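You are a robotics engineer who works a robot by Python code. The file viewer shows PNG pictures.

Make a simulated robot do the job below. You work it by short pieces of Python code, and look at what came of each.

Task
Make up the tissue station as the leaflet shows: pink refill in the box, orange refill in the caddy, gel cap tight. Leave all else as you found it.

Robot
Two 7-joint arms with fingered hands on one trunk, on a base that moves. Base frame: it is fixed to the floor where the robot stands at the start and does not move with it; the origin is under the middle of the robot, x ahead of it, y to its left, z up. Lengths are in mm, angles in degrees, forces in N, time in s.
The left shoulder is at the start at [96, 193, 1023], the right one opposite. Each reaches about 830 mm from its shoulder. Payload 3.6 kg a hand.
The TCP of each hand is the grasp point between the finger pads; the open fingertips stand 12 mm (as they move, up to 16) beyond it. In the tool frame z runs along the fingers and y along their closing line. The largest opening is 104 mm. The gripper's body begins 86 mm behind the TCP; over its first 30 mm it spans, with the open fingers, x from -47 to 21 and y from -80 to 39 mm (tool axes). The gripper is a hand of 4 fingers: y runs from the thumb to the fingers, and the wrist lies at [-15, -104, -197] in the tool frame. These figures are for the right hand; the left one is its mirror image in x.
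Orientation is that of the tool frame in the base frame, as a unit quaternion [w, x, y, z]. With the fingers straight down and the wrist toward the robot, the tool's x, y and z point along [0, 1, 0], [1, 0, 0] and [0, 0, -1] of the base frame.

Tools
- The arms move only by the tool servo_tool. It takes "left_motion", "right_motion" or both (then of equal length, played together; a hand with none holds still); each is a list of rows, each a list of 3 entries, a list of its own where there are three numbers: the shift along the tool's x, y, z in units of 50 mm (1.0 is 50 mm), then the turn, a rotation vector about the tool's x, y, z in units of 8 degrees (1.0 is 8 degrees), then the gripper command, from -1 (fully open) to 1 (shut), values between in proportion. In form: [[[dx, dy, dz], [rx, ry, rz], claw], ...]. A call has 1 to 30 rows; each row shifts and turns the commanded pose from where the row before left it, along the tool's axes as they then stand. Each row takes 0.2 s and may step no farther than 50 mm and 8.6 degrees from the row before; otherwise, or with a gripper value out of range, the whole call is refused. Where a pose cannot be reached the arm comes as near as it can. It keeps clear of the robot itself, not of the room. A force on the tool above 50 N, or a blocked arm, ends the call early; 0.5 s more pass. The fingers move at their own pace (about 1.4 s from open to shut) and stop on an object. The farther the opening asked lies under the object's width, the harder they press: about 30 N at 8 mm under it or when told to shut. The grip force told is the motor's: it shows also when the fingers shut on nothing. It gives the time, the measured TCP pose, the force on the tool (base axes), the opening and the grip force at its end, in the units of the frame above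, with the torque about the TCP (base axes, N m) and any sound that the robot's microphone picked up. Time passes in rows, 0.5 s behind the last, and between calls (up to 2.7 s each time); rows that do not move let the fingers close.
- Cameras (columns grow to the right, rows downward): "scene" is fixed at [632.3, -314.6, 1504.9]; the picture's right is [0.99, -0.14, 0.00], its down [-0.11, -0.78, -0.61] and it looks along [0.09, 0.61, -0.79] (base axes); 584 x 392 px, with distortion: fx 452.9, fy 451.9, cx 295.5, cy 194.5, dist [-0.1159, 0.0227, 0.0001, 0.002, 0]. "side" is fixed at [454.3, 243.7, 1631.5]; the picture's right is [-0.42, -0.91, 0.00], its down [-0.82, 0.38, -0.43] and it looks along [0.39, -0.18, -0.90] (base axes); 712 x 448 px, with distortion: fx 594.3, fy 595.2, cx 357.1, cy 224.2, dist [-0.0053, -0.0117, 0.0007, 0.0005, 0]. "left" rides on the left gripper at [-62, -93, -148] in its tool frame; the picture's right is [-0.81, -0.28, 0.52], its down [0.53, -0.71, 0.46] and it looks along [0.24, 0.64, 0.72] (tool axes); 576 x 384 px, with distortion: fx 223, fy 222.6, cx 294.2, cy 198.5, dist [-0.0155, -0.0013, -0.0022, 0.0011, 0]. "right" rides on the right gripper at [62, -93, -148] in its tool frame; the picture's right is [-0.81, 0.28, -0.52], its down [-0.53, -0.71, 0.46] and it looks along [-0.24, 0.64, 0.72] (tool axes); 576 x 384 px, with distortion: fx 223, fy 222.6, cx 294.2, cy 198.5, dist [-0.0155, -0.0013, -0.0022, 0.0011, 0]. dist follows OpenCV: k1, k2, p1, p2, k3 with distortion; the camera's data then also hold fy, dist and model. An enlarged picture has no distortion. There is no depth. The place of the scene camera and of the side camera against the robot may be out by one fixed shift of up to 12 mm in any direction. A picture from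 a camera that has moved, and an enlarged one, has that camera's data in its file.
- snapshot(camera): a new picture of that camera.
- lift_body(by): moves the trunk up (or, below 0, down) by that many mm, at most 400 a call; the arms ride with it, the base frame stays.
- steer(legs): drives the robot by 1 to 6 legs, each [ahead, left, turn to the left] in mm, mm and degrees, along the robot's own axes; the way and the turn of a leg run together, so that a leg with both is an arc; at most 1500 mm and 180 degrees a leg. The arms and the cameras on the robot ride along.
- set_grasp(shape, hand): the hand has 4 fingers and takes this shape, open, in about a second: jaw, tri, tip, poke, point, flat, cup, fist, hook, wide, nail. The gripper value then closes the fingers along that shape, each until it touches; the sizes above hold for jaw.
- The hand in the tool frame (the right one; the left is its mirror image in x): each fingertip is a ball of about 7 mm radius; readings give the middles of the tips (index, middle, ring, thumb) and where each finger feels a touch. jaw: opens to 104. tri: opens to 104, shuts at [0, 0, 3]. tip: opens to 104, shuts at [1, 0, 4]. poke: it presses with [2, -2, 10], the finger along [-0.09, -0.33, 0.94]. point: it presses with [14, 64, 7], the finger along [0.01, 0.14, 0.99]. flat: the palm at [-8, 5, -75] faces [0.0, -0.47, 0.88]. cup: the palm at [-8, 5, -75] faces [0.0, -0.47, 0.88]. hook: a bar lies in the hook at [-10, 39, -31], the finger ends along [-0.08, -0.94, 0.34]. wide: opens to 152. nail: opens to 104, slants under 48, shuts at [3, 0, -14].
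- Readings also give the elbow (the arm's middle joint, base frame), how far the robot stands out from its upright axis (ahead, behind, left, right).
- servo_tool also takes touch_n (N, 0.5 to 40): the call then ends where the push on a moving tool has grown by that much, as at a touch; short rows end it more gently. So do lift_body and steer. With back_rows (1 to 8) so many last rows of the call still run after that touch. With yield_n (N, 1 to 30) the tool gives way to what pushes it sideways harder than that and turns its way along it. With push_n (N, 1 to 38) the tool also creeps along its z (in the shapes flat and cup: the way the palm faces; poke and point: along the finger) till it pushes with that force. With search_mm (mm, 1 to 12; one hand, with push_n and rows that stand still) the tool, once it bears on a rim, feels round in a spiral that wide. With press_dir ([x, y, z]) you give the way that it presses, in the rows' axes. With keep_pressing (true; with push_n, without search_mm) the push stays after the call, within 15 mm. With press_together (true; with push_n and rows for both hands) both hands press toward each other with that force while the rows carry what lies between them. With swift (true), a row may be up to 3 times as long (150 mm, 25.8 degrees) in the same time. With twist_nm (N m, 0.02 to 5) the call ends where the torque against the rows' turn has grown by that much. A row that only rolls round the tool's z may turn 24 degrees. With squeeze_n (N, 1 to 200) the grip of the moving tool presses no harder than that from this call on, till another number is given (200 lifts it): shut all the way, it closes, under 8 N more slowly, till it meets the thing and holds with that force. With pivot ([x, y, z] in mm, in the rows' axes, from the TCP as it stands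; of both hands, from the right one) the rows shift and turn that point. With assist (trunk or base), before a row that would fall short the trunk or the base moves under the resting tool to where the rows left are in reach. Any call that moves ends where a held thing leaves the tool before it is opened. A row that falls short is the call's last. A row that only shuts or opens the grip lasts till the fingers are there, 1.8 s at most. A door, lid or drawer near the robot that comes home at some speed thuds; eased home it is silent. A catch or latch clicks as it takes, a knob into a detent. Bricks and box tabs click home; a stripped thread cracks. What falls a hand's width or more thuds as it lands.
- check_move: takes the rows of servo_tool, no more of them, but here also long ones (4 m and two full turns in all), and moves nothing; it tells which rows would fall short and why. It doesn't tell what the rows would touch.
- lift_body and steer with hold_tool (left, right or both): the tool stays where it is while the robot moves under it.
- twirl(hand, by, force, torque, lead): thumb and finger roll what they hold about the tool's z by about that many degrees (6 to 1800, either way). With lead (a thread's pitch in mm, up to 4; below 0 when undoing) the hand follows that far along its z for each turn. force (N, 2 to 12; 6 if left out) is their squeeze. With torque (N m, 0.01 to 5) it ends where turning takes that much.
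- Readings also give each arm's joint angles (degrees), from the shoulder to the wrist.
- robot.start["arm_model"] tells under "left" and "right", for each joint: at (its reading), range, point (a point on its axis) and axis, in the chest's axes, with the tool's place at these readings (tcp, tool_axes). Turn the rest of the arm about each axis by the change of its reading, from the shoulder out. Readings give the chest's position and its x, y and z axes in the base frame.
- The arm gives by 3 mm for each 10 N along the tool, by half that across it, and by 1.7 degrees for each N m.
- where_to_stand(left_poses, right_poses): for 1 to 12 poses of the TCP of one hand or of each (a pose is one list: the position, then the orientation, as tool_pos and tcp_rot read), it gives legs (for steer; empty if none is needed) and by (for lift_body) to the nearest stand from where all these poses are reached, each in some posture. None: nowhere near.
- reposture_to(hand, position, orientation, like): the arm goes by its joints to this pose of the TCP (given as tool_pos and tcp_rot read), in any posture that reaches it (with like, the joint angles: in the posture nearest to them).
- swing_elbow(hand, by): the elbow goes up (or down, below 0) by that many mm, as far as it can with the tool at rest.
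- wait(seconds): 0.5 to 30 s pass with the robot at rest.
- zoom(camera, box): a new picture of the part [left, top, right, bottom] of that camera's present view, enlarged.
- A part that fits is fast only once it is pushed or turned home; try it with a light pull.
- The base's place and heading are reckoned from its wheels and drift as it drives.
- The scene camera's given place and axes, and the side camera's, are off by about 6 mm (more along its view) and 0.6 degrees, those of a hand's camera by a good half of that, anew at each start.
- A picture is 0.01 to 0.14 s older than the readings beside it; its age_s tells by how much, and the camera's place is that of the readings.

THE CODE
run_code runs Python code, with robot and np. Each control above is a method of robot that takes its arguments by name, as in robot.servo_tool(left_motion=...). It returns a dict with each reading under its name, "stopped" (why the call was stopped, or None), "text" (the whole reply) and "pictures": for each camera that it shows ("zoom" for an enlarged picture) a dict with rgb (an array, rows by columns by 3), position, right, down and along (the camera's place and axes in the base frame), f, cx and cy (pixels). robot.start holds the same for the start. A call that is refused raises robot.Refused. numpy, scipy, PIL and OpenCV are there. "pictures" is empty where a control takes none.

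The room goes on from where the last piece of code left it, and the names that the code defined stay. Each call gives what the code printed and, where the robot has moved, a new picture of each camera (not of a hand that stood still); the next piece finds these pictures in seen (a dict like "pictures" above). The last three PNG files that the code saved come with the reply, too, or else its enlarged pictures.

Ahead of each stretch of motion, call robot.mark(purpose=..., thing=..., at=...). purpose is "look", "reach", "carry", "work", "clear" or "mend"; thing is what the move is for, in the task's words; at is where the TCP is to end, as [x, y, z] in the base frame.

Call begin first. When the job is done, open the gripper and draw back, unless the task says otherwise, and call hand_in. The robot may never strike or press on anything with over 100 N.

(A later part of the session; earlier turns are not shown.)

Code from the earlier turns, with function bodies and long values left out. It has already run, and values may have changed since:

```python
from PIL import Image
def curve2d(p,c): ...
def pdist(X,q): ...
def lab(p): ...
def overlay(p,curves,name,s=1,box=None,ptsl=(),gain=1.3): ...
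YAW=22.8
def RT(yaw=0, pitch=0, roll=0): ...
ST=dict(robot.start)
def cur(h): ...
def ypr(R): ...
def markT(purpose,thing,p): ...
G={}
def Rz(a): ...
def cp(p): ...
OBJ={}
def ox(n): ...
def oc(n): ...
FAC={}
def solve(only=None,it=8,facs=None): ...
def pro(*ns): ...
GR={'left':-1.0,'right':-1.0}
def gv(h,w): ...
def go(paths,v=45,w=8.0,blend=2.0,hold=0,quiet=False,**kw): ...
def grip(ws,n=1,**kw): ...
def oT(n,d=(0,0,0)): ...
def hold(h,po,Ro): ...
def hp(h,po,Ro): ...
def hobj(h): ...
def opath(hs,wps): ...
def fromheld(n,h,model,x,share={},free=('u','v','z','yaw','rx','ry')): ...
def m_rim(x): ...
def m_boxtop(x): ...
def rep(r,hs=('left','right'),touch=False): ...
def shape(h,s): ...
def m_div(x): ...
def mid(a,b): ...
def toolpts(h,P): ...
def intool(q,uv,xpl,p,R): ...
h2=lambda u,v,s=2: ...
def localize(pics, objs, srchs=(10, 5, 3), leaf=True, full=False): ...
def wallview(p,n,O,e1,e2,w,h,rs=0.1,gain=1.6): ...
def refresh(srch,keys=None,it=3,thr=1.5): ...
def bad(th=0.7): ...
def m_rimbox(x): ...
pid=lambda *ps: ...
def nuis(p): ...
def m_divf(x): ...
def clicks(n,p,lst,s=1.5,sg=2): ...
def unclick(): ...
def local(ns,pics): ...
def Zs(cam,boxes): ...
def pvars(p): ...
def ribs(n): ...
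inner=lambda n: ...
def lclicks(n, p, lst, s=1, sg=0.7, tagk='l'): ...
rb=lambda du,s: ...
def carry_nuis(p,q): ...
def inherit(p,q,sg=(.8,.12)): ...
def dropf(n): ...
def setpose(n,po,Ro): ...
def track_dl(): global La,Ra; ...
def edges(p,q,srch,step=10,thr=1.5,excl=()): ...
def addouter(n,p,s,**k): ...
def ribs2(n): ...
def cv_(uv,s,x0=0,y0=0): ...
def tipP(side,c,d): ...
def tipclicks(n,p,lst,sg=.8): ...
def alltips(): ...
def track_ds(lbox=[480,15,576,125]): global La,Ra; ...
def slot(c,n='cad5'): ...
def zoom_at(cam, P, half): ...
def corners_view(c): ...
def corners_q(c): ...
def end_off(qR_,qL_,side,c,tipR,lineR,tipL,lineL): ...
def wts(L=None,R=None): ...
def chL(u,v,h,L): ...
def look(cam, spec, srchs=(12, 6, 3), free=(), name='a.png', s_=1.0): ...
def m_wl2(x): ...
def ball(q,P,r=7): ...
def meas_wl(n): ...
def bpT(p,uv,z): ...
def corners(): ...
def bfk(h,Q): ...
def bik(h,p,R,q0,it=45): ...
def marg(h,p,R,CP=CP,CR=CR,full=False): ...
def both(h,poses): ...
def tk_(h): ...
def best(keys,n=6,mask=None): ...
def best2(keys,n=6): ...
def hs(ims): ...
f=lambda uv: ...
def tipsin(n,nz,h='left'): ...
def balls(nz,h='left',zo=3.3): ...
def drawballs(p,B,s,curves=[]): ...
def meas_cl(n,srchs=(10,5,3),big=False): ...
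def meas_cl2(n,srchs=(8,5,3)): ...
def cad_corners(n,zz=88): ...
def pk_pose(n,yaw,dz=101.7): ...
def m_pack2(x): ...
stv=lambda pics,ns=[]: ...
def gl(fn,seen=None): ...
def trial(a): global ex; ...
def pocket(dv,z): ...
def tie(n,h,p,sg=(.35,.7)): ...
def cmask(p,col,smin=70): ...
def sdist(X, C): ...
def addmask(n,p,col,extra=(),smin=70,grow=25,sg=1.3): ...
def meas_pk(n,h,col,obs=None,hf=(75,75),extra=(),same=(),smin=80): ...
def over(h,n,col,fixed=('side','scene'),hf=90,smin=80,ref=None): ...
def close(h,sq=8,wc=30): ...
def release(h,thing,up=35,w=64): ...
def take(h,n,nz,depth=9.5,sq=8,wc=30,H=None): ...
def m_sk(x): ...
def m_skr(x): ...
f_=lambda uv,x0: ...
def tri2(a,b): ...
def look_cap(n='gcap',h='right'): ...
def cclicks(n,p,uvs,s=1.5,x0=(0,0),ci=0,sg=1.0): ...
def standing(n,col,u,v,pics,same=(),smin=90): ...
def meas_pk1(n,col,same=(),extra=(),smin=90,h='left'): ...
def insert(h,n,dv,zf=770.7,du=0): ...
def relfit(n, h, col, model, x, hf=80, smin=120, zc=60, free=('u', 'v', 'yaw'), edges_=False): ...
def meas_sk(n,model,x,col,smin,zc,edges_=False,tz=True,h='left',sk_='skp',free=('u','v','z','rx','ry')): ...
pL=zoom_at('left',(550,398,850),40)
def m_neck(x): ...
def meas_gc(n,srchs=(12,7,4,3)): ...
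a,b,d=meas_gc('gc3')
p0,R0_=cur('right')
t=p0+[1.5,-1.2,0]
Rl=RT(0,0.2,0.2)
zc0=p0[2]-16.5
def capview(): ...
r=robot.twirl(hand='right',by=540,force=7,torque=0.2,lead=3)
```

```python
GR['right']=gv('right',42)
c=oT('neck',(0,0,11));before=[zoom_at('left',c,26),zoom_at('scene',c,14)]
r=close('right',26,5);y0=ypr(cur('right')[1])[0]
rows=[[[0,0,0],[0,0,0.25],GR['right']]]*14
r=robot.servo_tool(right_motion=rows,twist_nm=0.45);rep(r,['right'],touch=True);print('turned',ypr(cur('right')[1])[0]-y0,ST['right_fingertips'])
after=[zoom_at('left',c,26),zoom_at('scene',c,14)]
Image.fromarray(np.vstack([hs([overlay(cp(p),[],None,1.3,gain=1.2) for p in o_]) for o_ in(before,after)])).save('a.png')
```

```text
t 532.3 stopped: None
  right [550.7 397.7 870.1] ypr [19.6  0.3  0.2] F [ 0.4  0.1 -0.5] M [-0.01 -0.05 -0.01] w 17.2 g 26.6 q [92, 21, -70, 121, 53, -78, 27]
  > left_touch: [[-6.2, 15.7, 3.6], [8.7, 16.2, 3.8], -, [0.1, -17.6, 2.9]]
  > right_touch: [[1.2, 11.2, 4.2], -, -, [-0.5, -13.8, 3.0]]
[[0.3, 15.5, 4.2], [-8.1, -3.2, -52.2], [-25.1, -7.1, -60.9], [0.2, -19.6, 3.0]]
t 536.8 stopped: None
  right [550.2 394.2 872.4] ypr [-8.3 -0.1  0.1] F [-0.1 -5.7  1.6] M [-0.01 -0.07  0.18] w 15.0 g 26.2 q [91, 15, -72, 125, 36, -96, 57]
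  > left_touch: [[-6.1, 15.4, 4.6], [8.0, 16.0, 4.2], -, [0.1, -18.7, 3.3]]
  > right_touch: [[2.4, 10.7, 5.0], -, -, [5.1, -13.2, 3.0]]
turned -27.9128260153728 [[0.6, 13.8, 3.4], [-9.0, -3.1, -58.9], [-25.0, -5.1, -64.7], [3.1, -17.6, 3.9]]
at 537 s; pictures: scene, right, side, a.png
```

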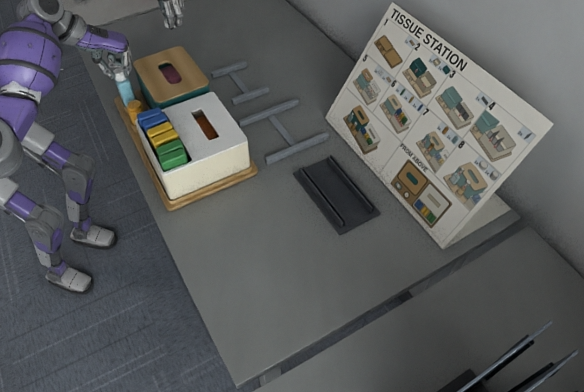

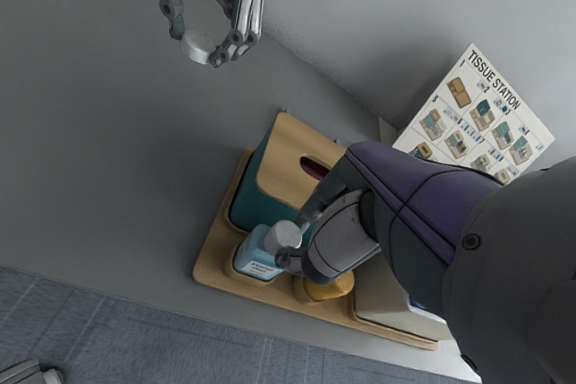

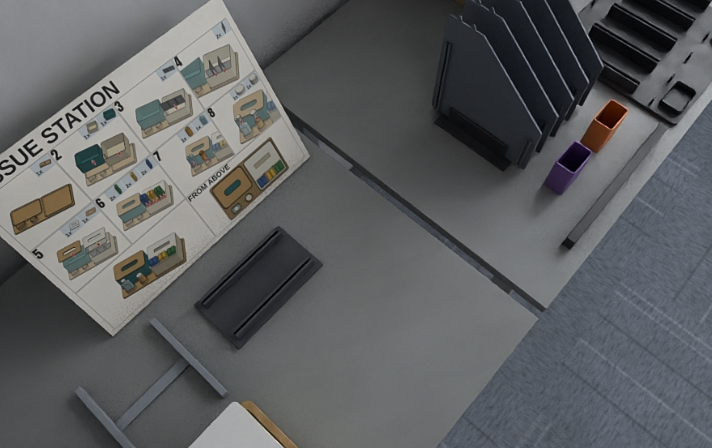

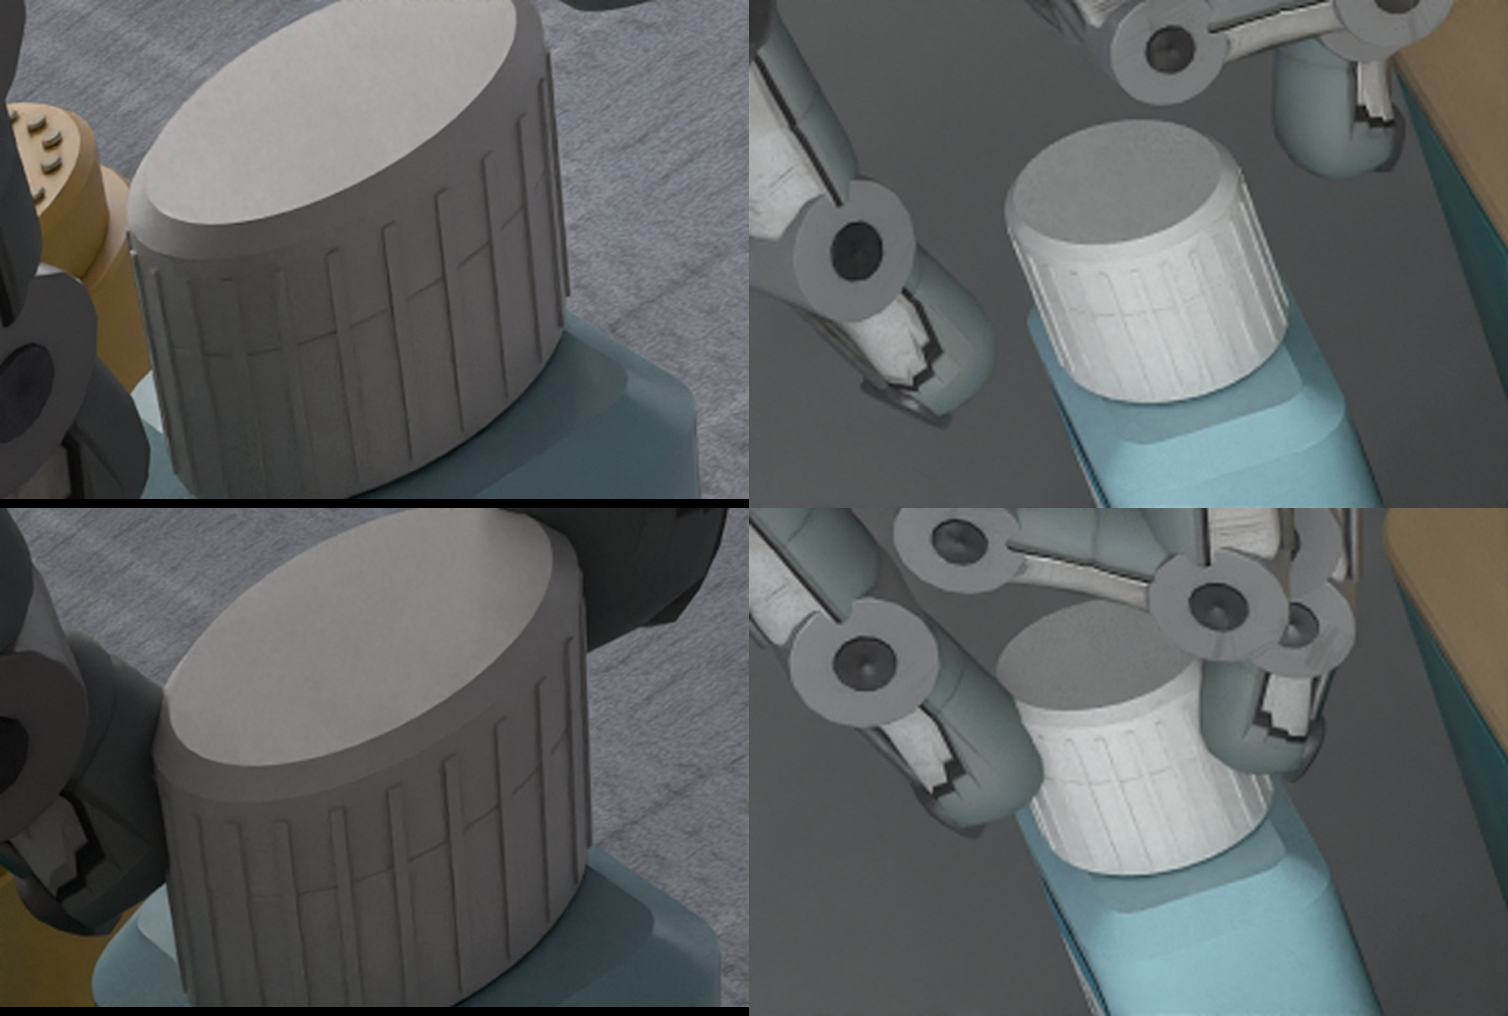

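```python
print(cur('right')); print(cur('left'))
```

```text
(array([550.24788333, 394.21624488, 872.4       ]), array([[ 1.43896035e-01,  9.89592328e-01, -9.77369210e-04],
       [ 9.89591539e-01, -1.43894197e-01,  1.74522827e-03],
       [ 1.58642675e-03, -1.21832773e-03, -9.99997999e-01]]))
(array([730.058562  , 552.53528934, 870.8       ]), array([[ 9.95777251e-01,  9.17172230e-02,  3.95196506e-03],
       [ 9.17203797e-02, -9.95784606e-01, -6.24673064e-04],
       [ 3.87801269e-03,  9.84510961e-04, -9.99991996e-01]]))
at 537 s; pictures: none, as the robot has not moved
```

```python
o=capview()
print({k:ST[k] for k in ST if k.startswith('right')})
```

```text
{'right_tool_pos': [362.2, 583.5, 872.4], 'right_tcp_rot': [-0.001, 0.609, 0.793, 0.0], 'right_ft_force': [2.2, -5.3, 1.6], 'right_moment': [0.02, -0.07, 0.18], 'right_width': 15.0, 'right_grasp_force': 26.2, 'right_shape': 'tip', 'right_fingertips': [[0.6, 13.8, 3.4], [-9.0, -3.1, -58.9], [-25.0, -5.1, -64.7], [3.1, -17.6, 3.9]], 'right_joint angles': [90.7, 15.0, -71.5, 125.3, 35.9, -95.7, 56.9], 'right_elbow': [193.5, 283.0, 963.2], "right joints allow a turn about the tool's z of": [100.0, -230.0], 'right_mean force': [0.18, 0.08, 0.29], 'right_touch': [[2.4, 10.7, 5.0], None, None, [5.1, -13.2, 3.0]]}
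at 537 s; pictures: a.png
```

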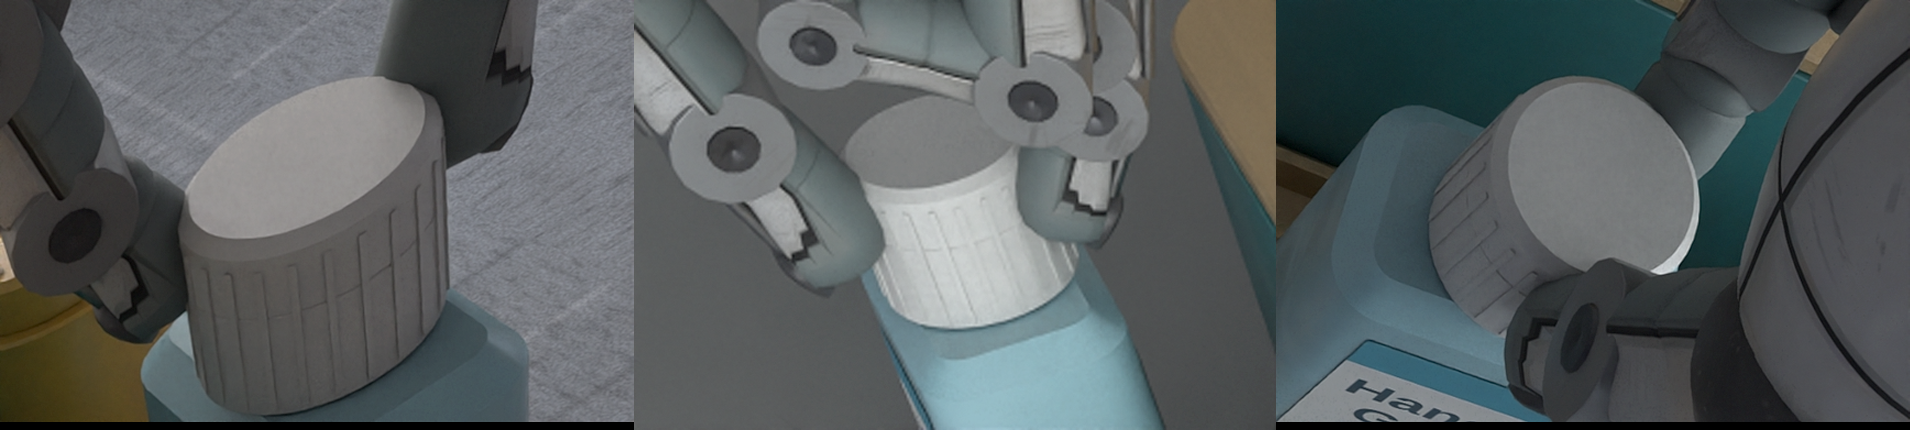

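```python
print([k for k in OBJ])
for n in ('neck','gelf','pcap','gcap','pkf'):
    if n in OBJ: print(n,{k:round(float(v),1) for k,v in ox(n).items()})
c=oT('neck',(0,0,11))
ref1=[zoom_at('left',c,22),zoom_at('side',c,22)]
Image.fromarray(hs([overlay(cp(p),[],None,1.3,gain=1.3) for p in ref1])).save('a.png')
```

```text
['box', 'tray', 'wl', 'gcap', 'b1', 'cl', 'cad', 'pink', 'org', 'pcap', 'y1', 'y2', 'b2', 'g1', 'g2', 'gel', 'pick', 'cadH', 'cad2', 'dl', 'd1', 'd2', 'box1', 'box2', 'boxH', 'box3', 'cad3', 'dlH', 'cad4', 'dsH', 'cad5', 'wl2', 'wlH', 'wl3', 'wl4', 'wl5', 'wl6', 'wl7', 'org2', 'cl2', 'cl3', 'cl4', 'cl5', 'cl6', 'cl7', 'cl8', 'cl9', 'cll', 'wll', 'g1h', 'g1i', 'g1j', 'g1k', 'g1f', 'g2i', 'b1i', 'skp', 'skg', 'b1f', 'b1g', 'b2i', 'y2i', 'y1_r62', 'y2f', 'y1i', 'pick_r65', 'pk2', 'gel_r67', 'gel2', 'gelf', 'pkf', 'pcap_r71', 'neck', 'gc2', 'gc3']
neck {'u': 550.5, 'v': 398.5, 'z': 849.2, 'yaw': 0.0, 'R': 9.5, 'H': 13.0, 'e': 1.2, 'rx': 0.0, 'ry': 0.0}
gelf {'L': 45.2, 'W': 29.7, 'H': 83.4, 'c': 4.5, 'R': 9.6, 'Hn': 12.4, 'u': 550.0, 'v': 399.7, 'z': 767.5, 'yaw': -90.0, 'rx': 0.0, 'ry': 0.0}
pcap {'u': 1012.6, 'v': 522.0, 'z': 757.6, 'yaw': 0.0, 'R': 17.7, 'H': 14.6, 'e': 1.0}
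gcap {'u': 647.8, 'v': -272.6, 'z': 757.6, 'yaw': 0.0, 'R': 13.4, 'H': 21.6, 'e': 1.0}
pkf {'R': 18.2, 'H': 61.9, 'Rn': 14.7, 'Hn': 8.1, 'u': 550.8, 'v': 315.4, 'z': 767.2, 'yaw': 0.0, 'rx': 0.0, 'ry': 0.0}
at 537 s; pictures: a.png
```

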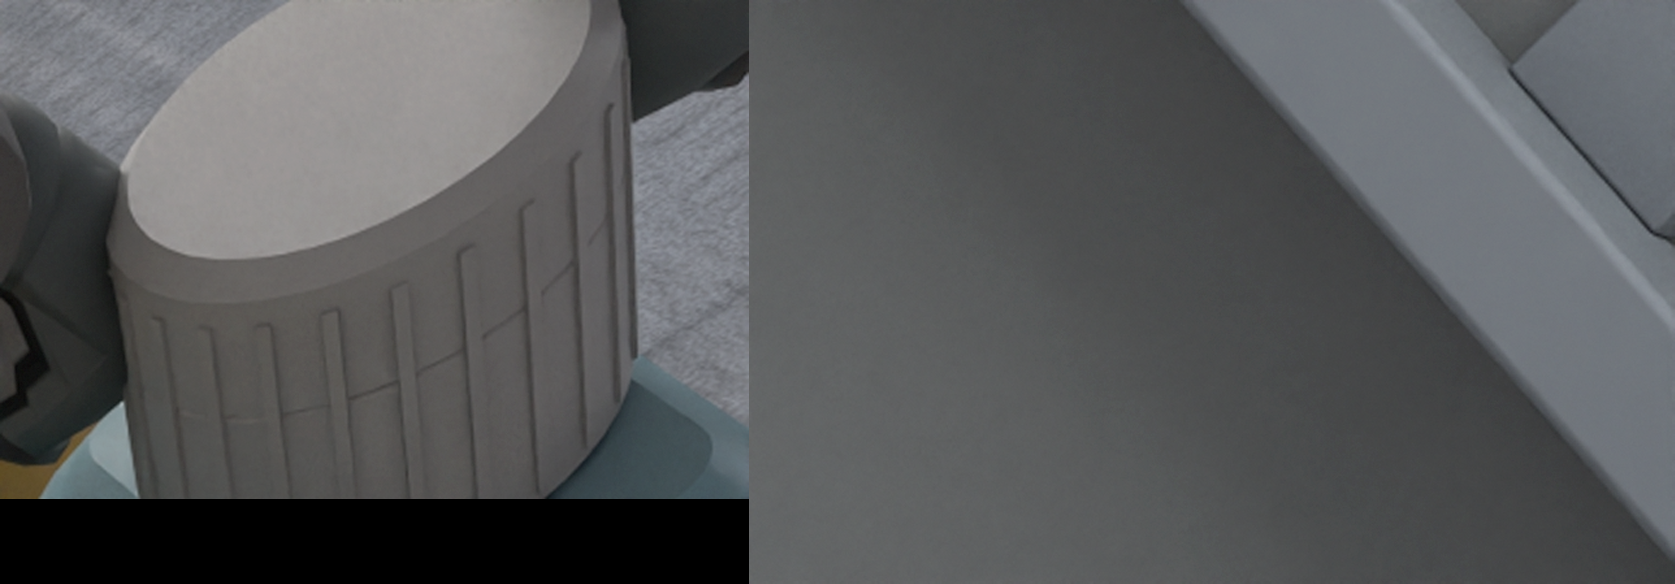

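```python
P=np.array([550.6,397.8,869.5])
markT('work','gel cap',P)
r=grip({'right':42},1)
r=go({'right':[(P,RT(15),42)]},v=10,w=8,blend=1)
o=capview()
print(ST['right_fingertips'])
```

```text
t 538.8 stopped: None
  right [550.9 394.8 873.1] ypr [-8.3 -0.1  0.1] F [-0.4 -0.4 -0.2] M [-0.02  0.01 -0.02] w 44.6 g 0.1 q [91, 15, -72, 125, 36, -96, 57]
t 540.0 stopped: None
  right [550.4 400.6 868.1] ypr [14.7  0.3  0.5] F [-0.2  0.1  0.5] M [0.02 0.01 0.01] w 44.5 g 0.2 q [91, 20, -70, 122, 49, -80, 33]
[[0.3, 28.8, 4.2], [-9.3, -3.8, -48.1], [-24.7, -7.5, -56.4], [-0.5, -28.2, 2.7]]
at 540 s; pictures: scene, right, side, a.png
```

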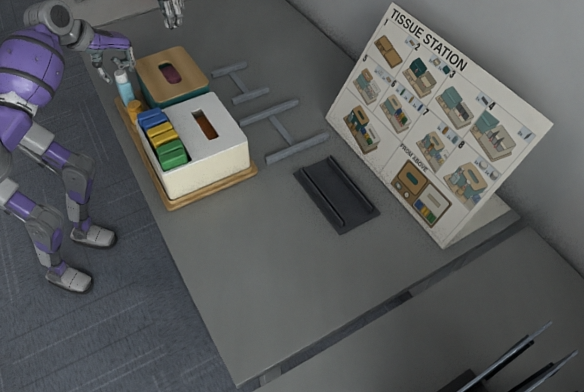

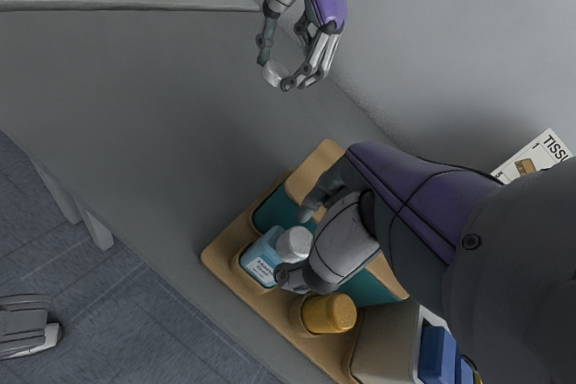

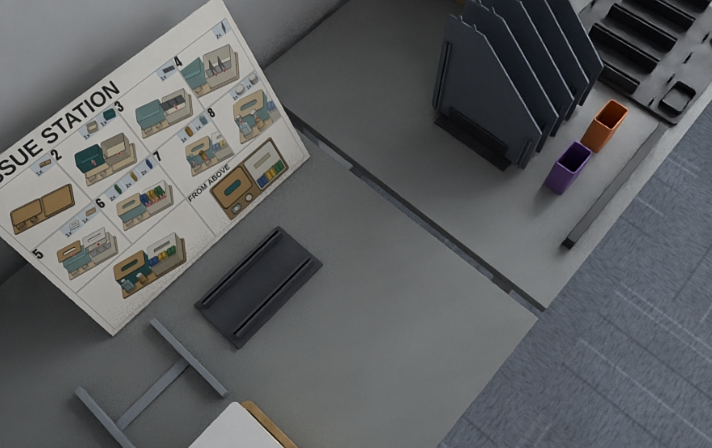

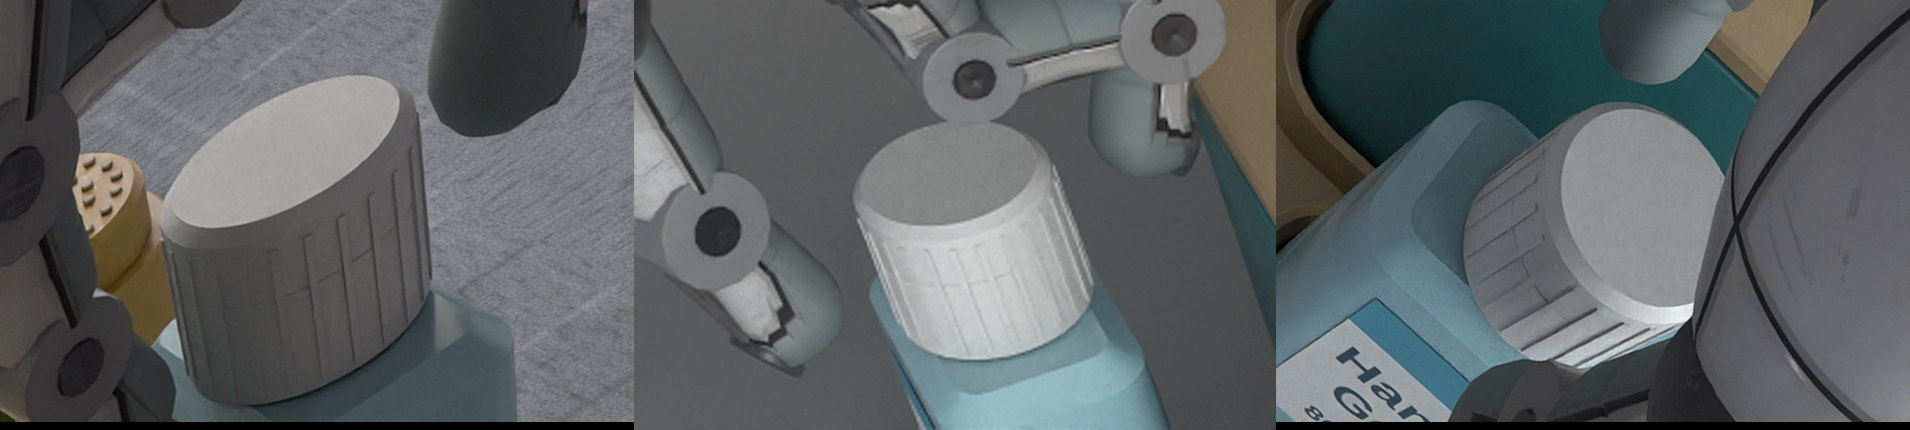

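```python
def rayT(p,uv):
    q=cp(p);d=np.array(q['along'])+np.array(q['right'])*(uv[0]-q['cx'])/q['f']+np.array(q['down'])*(uv[1]-q['cy'])/q['f']
    return Rz(-YAW)@np.array(q['position']),Rz(-YAW)@(d/np.linalg.norm(d))
def tri2(rs):
    A=sum(np.eye(3)-np.outer(d,d) for _,d in rs);b=sum((np.eye(3)-np.outer(d,d))@o_ for o_,d in rs);X=np.linalg.solve(A,b)
    return X,[round(float(np.linalg.norm(np.cross(X-o_,d))),1) for o_,d in rs]
s=1.1
def uv_(x,y,x0): return ((x-x0+.5)/s-.5,(y+.5)/s-.5)
cap=[rayT(o[0],uv_(284,151,0)),rayT(o[1],uv_(951,173,634)),rayT(o[2],uv_(1655,208,1276))]
idx=[rayT(o[0],uv_(480,80,0)),rayT(o[1],uv_(1138,128,634)),rayT(o[2],uv_(1652,35,1276))]
print('cap LS',tri2(cap[:2]),'idx LS',tri2(idx[:2]))
print('cap SR',tri2(cap[1:]),'idx SR',tri2(idx[1:]))
print('cap LR',tri2(cap[::2]),'idx LR',tri2(idx[::2]))
p0,R0=cur('right');print([ (p0+R0@np.array(t)).round(1) for t in ST['right_fingertips']])
def atz(r,z): return r[0]+r[1]*(z-r[0][2])/r[1][2]
print('right cam cap at z871',atz(cap[2],871).round(1),'idx at 860.6',atz(idx[2],860.6).round(1))
print('scene cap',atz(cap[1],871).round(1),'idx',atz(idx[1],860.6).round(1),'thumb',atz(rayT(o[1],uv_(793,316,634)),862).round(1))
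```

```text
cap LS (array([551.61867655, 399.47633689, 871.22010141]), [0.2, 0.2]) idx LS (array([559.68001269, 412.94200501, 870.57208821]), [21.0, 21.0])
cap SR (array([550.46707266, 395.39833728, 873.4944796 ]), [0.8, 0.8]) idx SR (array([577.97752395, 405.83853702, 864.11664902]), [0.9, 0.9])
cap LR (array([550.939769  , 395.24575716, 869.88102124]), [1.3, 1.3]) idx LR (array([548.09502809, 417.36424429, 885.22256307]), [9.9, 9.9])
[array([578.2, 408.2, 864. ]), array([548.9, 390.2, 916.1]), array([549.2, 374.2, 924.2]), array([523.2, 393. , 865.3])]
right cam cap at z871 [551.4 394.6 871. ] idx at 860.6 [580.  405.  860.6]
scene cap [551.5 399.9 871. ] idx [579.3 412.  860.6] thumb [523.9 392.3 862. ]
at 540 s; pictures: none, as the robot has not moved
```

```python
P=np.array([550.5,398.0,868.3])
markT('work','gel cap',P)
r=go({'right':[(P,cur('right')[1],36)]},v=10,w=8,blend=1)
c=oT('neck',(0,0,11))
ref2=[zoom_at('left',c,22),zoom_at('scene',c,12)]
Image.fromarray(hs([overlay(cp(p),[],None,1.3,gain=1.3) for p in ref2])).save('a.png')
```

```text
t 540.8 stopped: None
  right [549.6 397.4 868.6] ypr [14.6 -0.1 -0.4] F [-0.4 -0.2  0.5] M [-0.01 -0.02  0.01] w 32.6 g 0.0 q [92, 20, -70, 122, 49, -80, 33]
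at 541 s; pictures: scene, right, side, a.png
```

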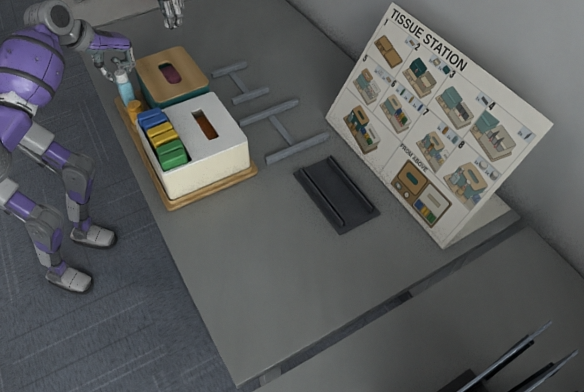

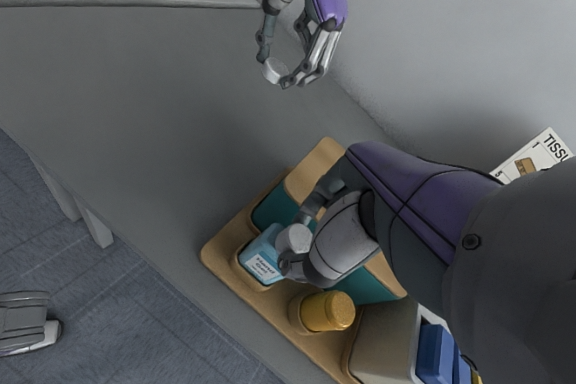

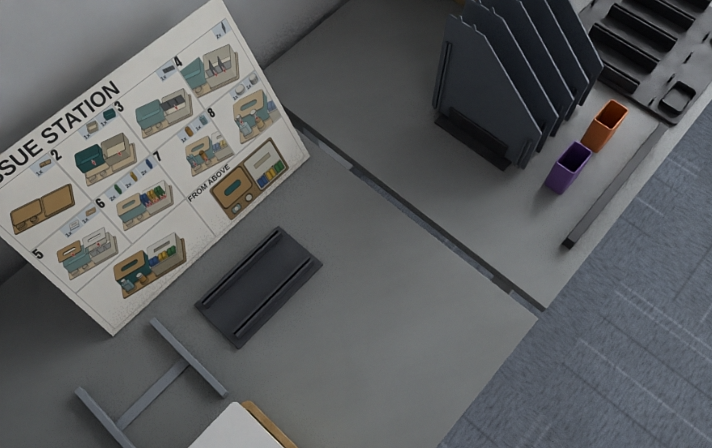

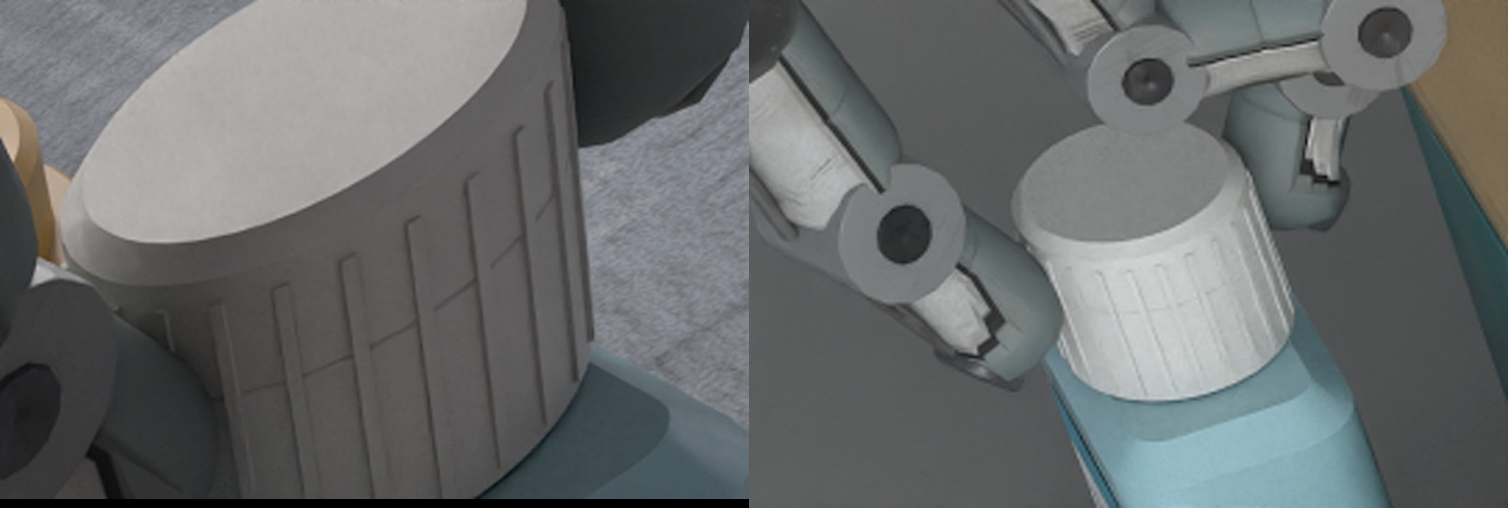

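```python
markT('work','gel cap',cur('right')[0])
r=robot.twirl(hand='right',by=90,force=12,torque=0.35)
rep(r,['right'],touch=True)
print(r['text'][-900:])
ref3=[zoom_at('left',c,22),zoom_at('scene',c,12)]
Image.fromarray(np.vstack([hs([overlay(cp(p),[],None,1.3,gain=1.3) for p in ps]) for ps in (ref2,ref3)])).save('a.png')
```

```text
t 590.7 stopped: the twist at the wrist rose to the torque asked for
  right [545.7 404.2 870.3] ypr [34.8  0.3 -0. ] F [ 0.6 -0.6 -0.1] M [0.02 0.03 0.  ] w 41.9 g 0.0 q [92, 21, -67, 118, 64, -74, 8]
  > left_touch: [[-6.7, 15.0, 3.8], [7.0, 15.7, 4.0], -, [-1.1, -18.0, 2.2]]
  > fingers rolled: 52.0
  > strokes: 2
  > stopped: the twist at the wrist rose to the torque asked for
.0, 15.7, 4.0], -, [-1.1, -18.0, 2.2]]
left_joint angles: [112.7, 94.4, -90.3, 119.0, 99.4, -46.2, -22.6]
left_elbow: [205.7, 1081.4, 1113.7]
right_tool_pos: [354.1, 590.9, 870.3]
right_tcp_rot: [-0.004, 0.275, 0.961, 0.005]
right_ft_force: [0.8, -0.3, -0.1]
right_moment: [0.01, 0.04, 0.0]
right_width: 41.9
right_grasp_force: 0.0
right_shape: tip
right_fingertips: [[-0.3, 28.2, 4.2], [-9.0, -4.0, -47.1], [-25.4, -7.3, -54.8], [0.2, -29.3, 2.8]]
right_joint angles: [91.6, 21.4, -67.3, 117.9, 63.9, -74.2, 8.4]
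right_elbow: [181.5, 249.8, 973.4]
trunk travel left (down, up): [-346.0, 190.0]
robot x, y, heading: [-49.5, 635.3, -20.4]
stands out: [479.0, 274.0, 568.0, 347.0]
chest position: [11.3, 612.5, 1124.9]
chest axes: [[0.7974, -0.2929, -0.5276], [0.3448, 0.9387, 0.0], [0.4953, -0.1819, 0.8495]]
fingers rolled: 52.0
strokes: 2
stopped: the twist at the wrist rose to the torque asked for
at 591 s; pictures: scene, right, side, a.png
```

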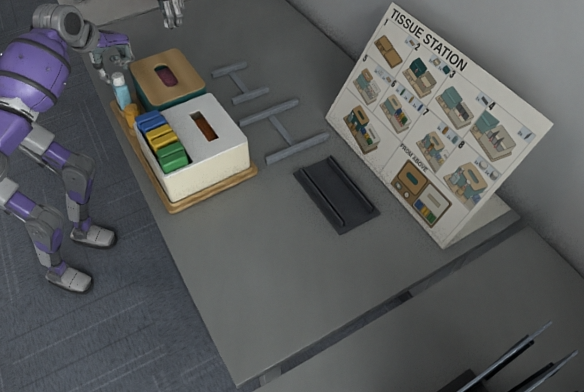

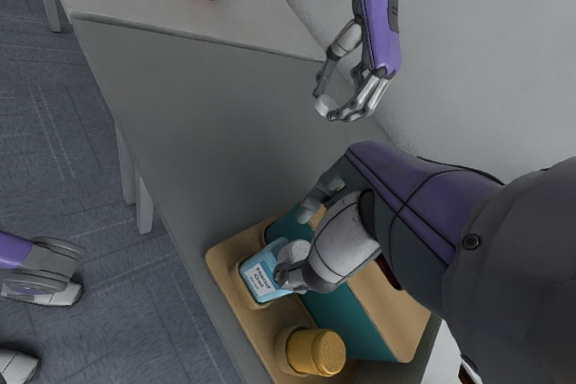

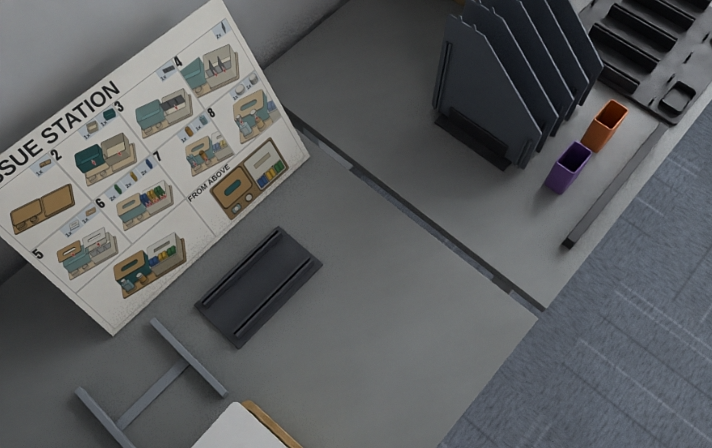

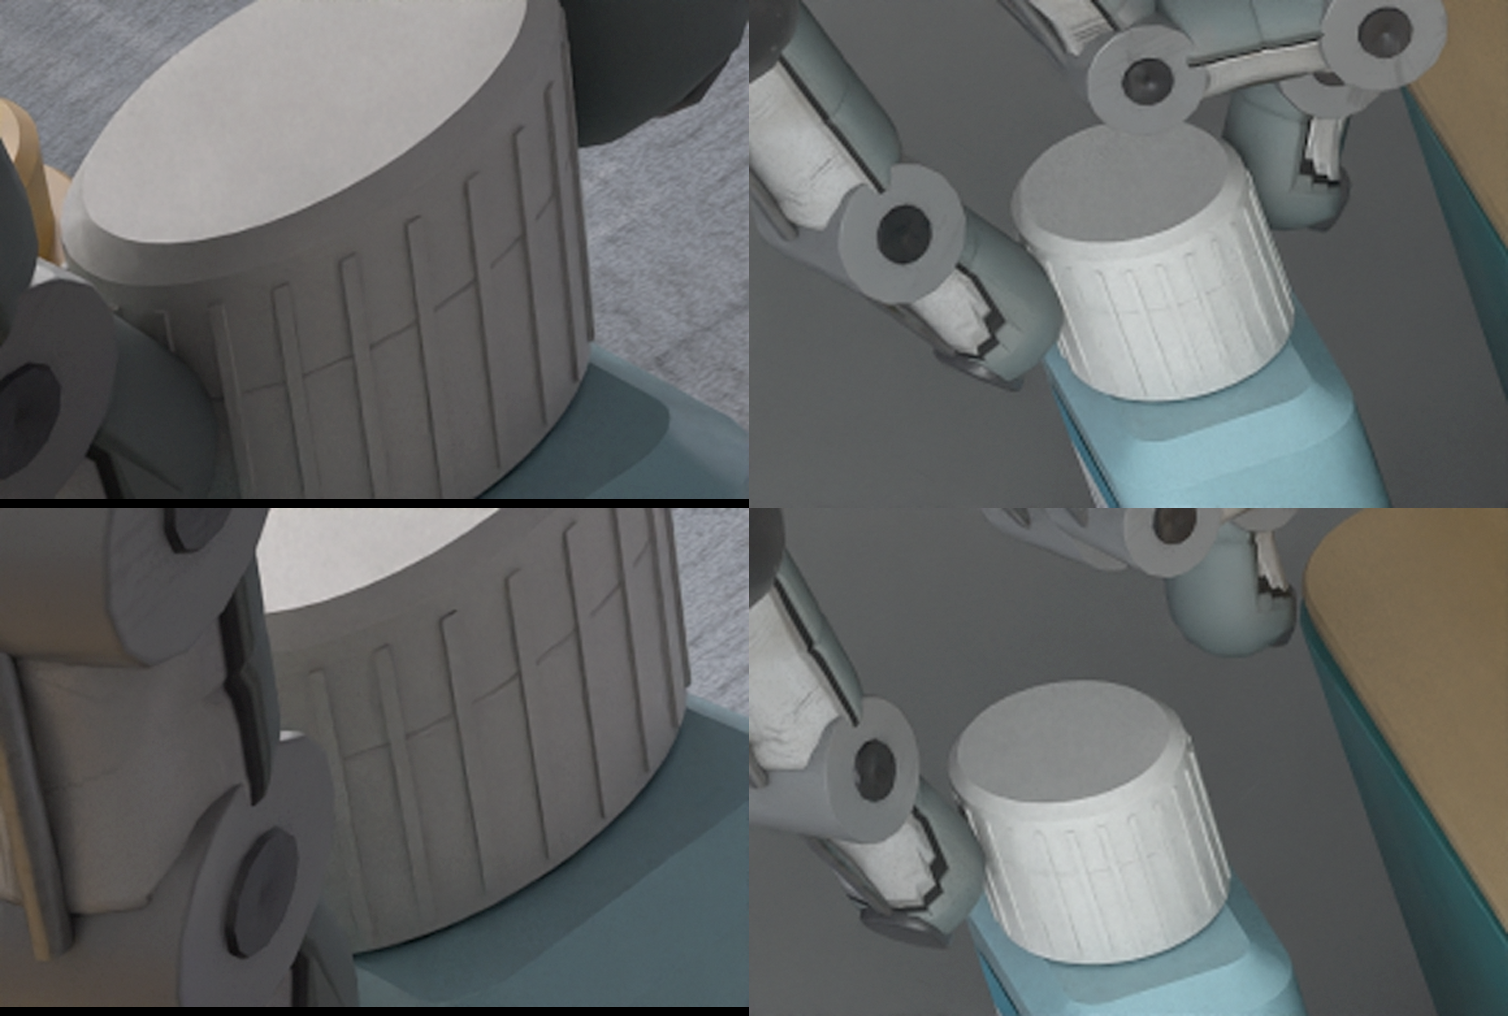

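```python
for n in ('tray','cll','wll','skp','skg','pkf','gelf'): print(n,{k:round(float(v),1) for k,v in ox(n).items()})
pS=zoom_at('scene',(620,270,810),105)
pL=zoom_at('left',(600,330,830),150)
al=sum([oc(n) for n in ('tray','cll','wll','skp','skg','pkf','gelf')],[])
Image.fromarray(overlay(cp(pS),al,None,2.4,gain=1.5)).save('a.png')
Image.fromarray(overlay(cp(pL),al,None,2.4,gain=1.5)).save('b.png')
```

```text
tray {'u': 624.7, 'v': 253.6, 'z': 757.6, 'yaw': -0.1, 'L': 210.9, 'W': 404.5, 't': 8.6, 'c': 2.0, 'cf': 1.5, 'hs': 25.5, 'rs': 23.0, 'fo': 5.5, 'hf': 17.4, 'sw': 5.0, 'gu': -74.3, 'gv': 146.0, 'pu': -74.0, 'pv': 62.2}
cll {'u': 625.0, 'v': 151.4, 'z': 854.7, 'yaw': 0.1, 't': 3.8}
wll {'L': 130.8, 'W': 178.7, 'r': 14.0, 't': 3.6, 'sl': 33.3, 'sw': 98.4, 'u': 654.5, 'v': 352.7, 'z': 858.6, 'yaw': 0.1, 'rx': 0.0, 'ry': 0.0}
skp {'u': 550.2, 'v': 314.6, 'z': 788.5, 'yaw': 0.0, 'R': 22.6}
skg {'u': 549.7, 'v': 397.5, 'z': 788.5, 'yaw': 0.0, 'L': 38.6, 'W': 54.2, 'r': 11.8}
pkf {'R': 18.2, 'H': 61.9, 'Rn': 14.7, 'Hn': 8.1, 'u': 550.8, 'v': 315.4, 'z': 767.2, 'yaw': 0.0, 'rx': 0.0, 'ry': 0.0}
gelf {'L': 45.2, 'W': 29.7, 'H': 83.4, 'c': 4.5, 'R': 9.6, 'Hn': 12.4, 'u': 550.0, 'v': 399.7, 'z': 767.5, 'yaw': -90.0, 'rx': 0.0, 'ry': 0.0}
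at 591 s; pictures: a.png, b.png
```

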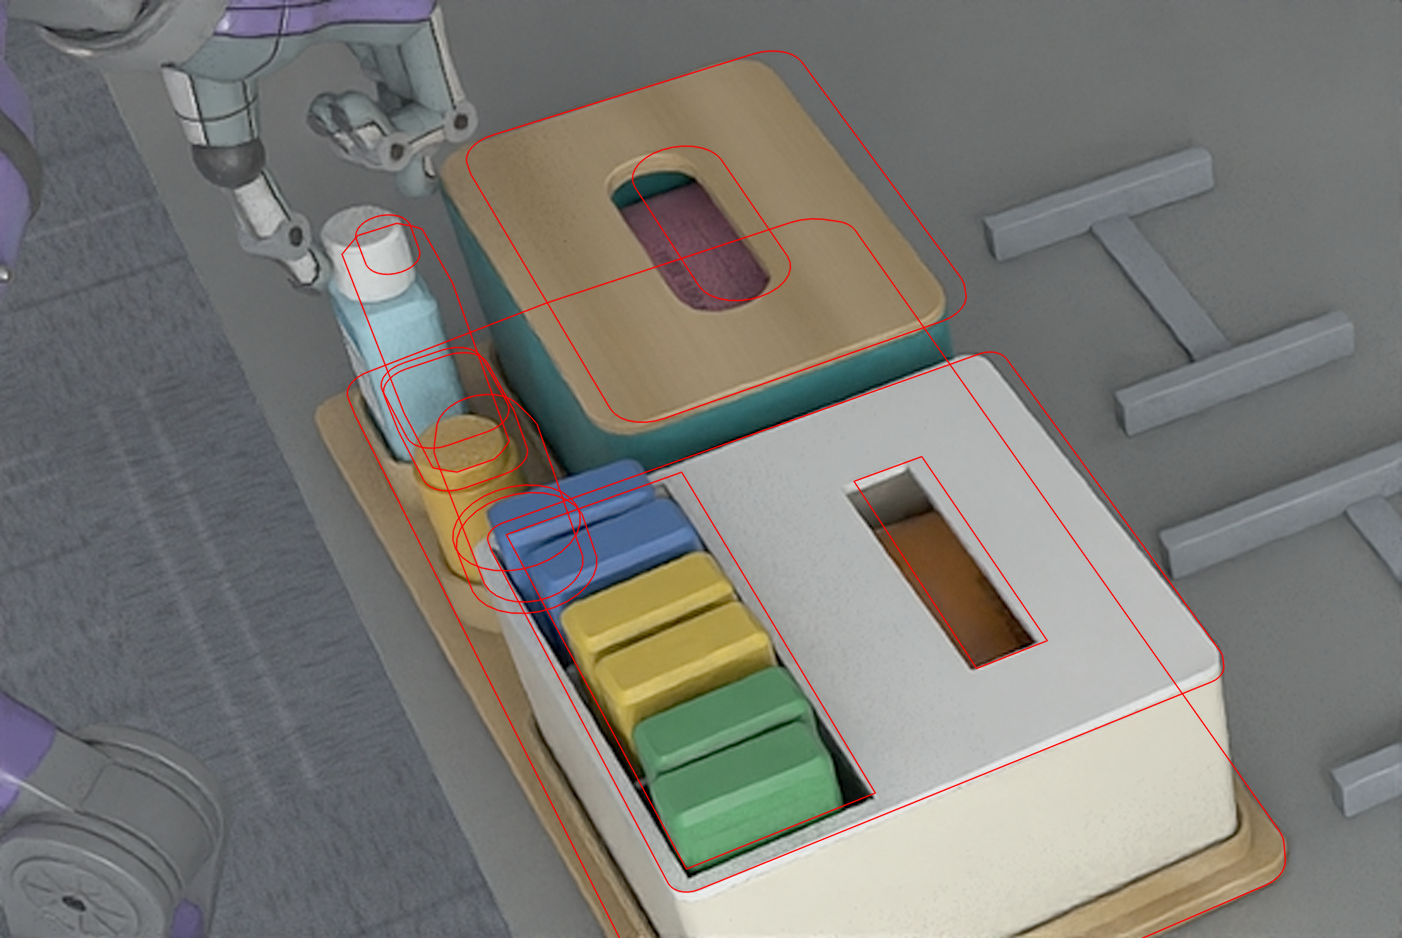

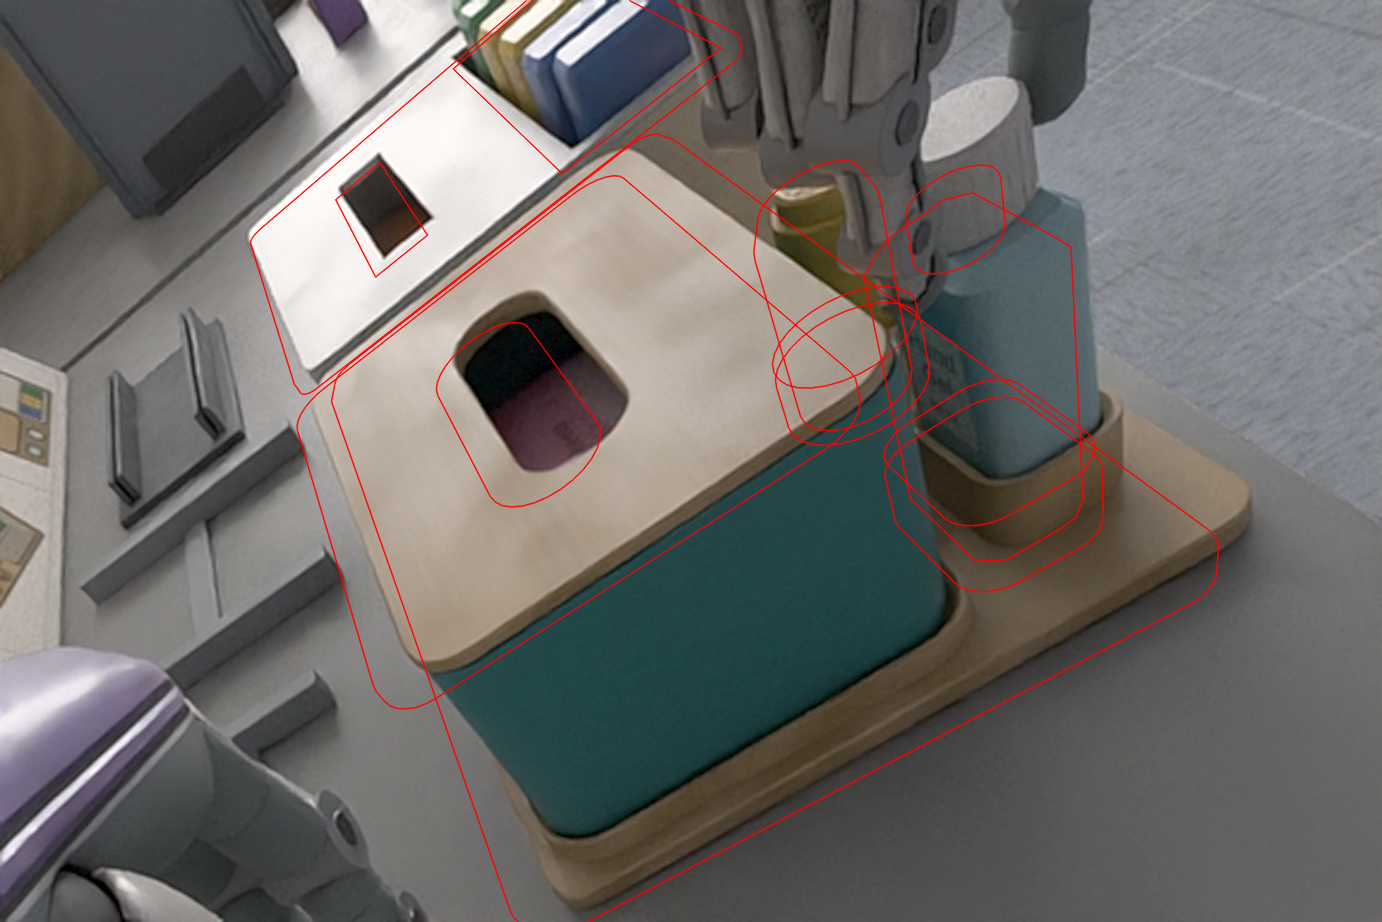

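```python
names=('tray','cll','wll','skp','skg','pkf','gelf','neck')
OLD={n:(OBJ[n]['m'],dict(ox(n))) for n in names}
FAC_old=dict(FAC)
FAC.clear()
def moved(n,du,dv,dy):
    x=dict(OLD[n][1]);c0=np.array([624.7,253.6,0]);p=Rz(dy)@(np.array([x['u'],x['v'],0])-c0)+c0+[du,dv,0]
    x['u'],x['v'],x['yaw']=p[0],p[1],x['yaw']+dy;return x
def setall(du,dv,dy):
    for n in names:
        x=moved(n,du,dv,dy);G[n+'N.z']=x['z'];OBJ[n]=dict(m=OLD[n][0],fix=x,var={})
try:
    setall(-7,-2.5,2.2);oc('cll');print('ok')
except Exception as e: print('err',e)
```

```text
ok
at 591 s; pictures: none, as the robot has not moved
```

```python
from scipy.optimize import least_squares
q=cp(pS);lab(pS);q=cp(pS)
x=np.array([-7,-2.5,2.2])
for srch in (10,6,3,3):
    setall(*x)
    E=[(n,ci,edges(q,curve2d(q,c_),srch,8,1.5,())) for n in('cll','wll') for ci,c_ in enumerate(oc(n))]
    E=[e for e in E if len(e[2])]
    def f_(x_):
        setall(*x_);return np.concatenate([pdist(X,curve2d(q,oc(n)[ci])) for n,ci,X in E])
    s_=least_squares(f_,x,loss='cauchy',f_scale=1.0,diff_step=1e-3);x=s_.x;print(x.round(2),len(s_.fun),np.median(abs(s_.fun)).round(2))
setall(*x);TS=x.copy()
for n in names: print(n,{k:round(float(v),1) for k,v in ox(n).items() if k in('u','v','z','yaw')})
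al=sum([oc(n) for n in ('tray','cll','wll','skp','skg','pkf','gelf')],[])
pS2=zoom_at('scene',oT('pkf',(0,30,60)),35)
Image.fromarray(overlay(cp(pS),al,None,2.4,gain=1.5)).save('a.png')
Image.fromarray(overlay(cp(pS2),al,None,2,gain=1.5)).save('b.png')
pR=zoom_at('right',oT('pkf',(0,20,50)),110)
Image.fromarray(overlay(cp(pR),al,None,2,gain=1.5)).save('c.png')
```

```text
[-6.74 -1.22  1.75] 287 0.78
[-6.73 -1.19  1.77] 287 0.53
[-6.71 -1.2   1.76] 283 0.39
[-6.71 -1.2   1.76] 283 0.39
tray {'u': 617.9, 'v': 252.4, 'z': 757.6, 'yaw': 1.7}
cll {'u': 621.4, 'v': 150.2, 'z': 854.7, 'yaw': 1.8}
wll {'u': 644.8, 'v': 352.4, 'z': 858.6, 'yaw': 1.9}
skp {'u': 541.6, 'v': 311.1, 'z': 788.5, 'yaw': 1.8}
skg {'u': 538.6, 'v': 393.9, 'z': 788.5, 'yaw': 1.8}
pkf {'u': 542.2, 'v': 311.9, 'z': 767.2, 'yaw': 1.8}
gelf {'u': 538.8, 'v': 396.1, 'z': 767.5, 'yaw': -88.2}
neck {'u': 539.4, 'v': 395.0, 'z': 849.2, 'yaw': 1.8}
at 591 s; pictures: a.png, b.png, c.png
```

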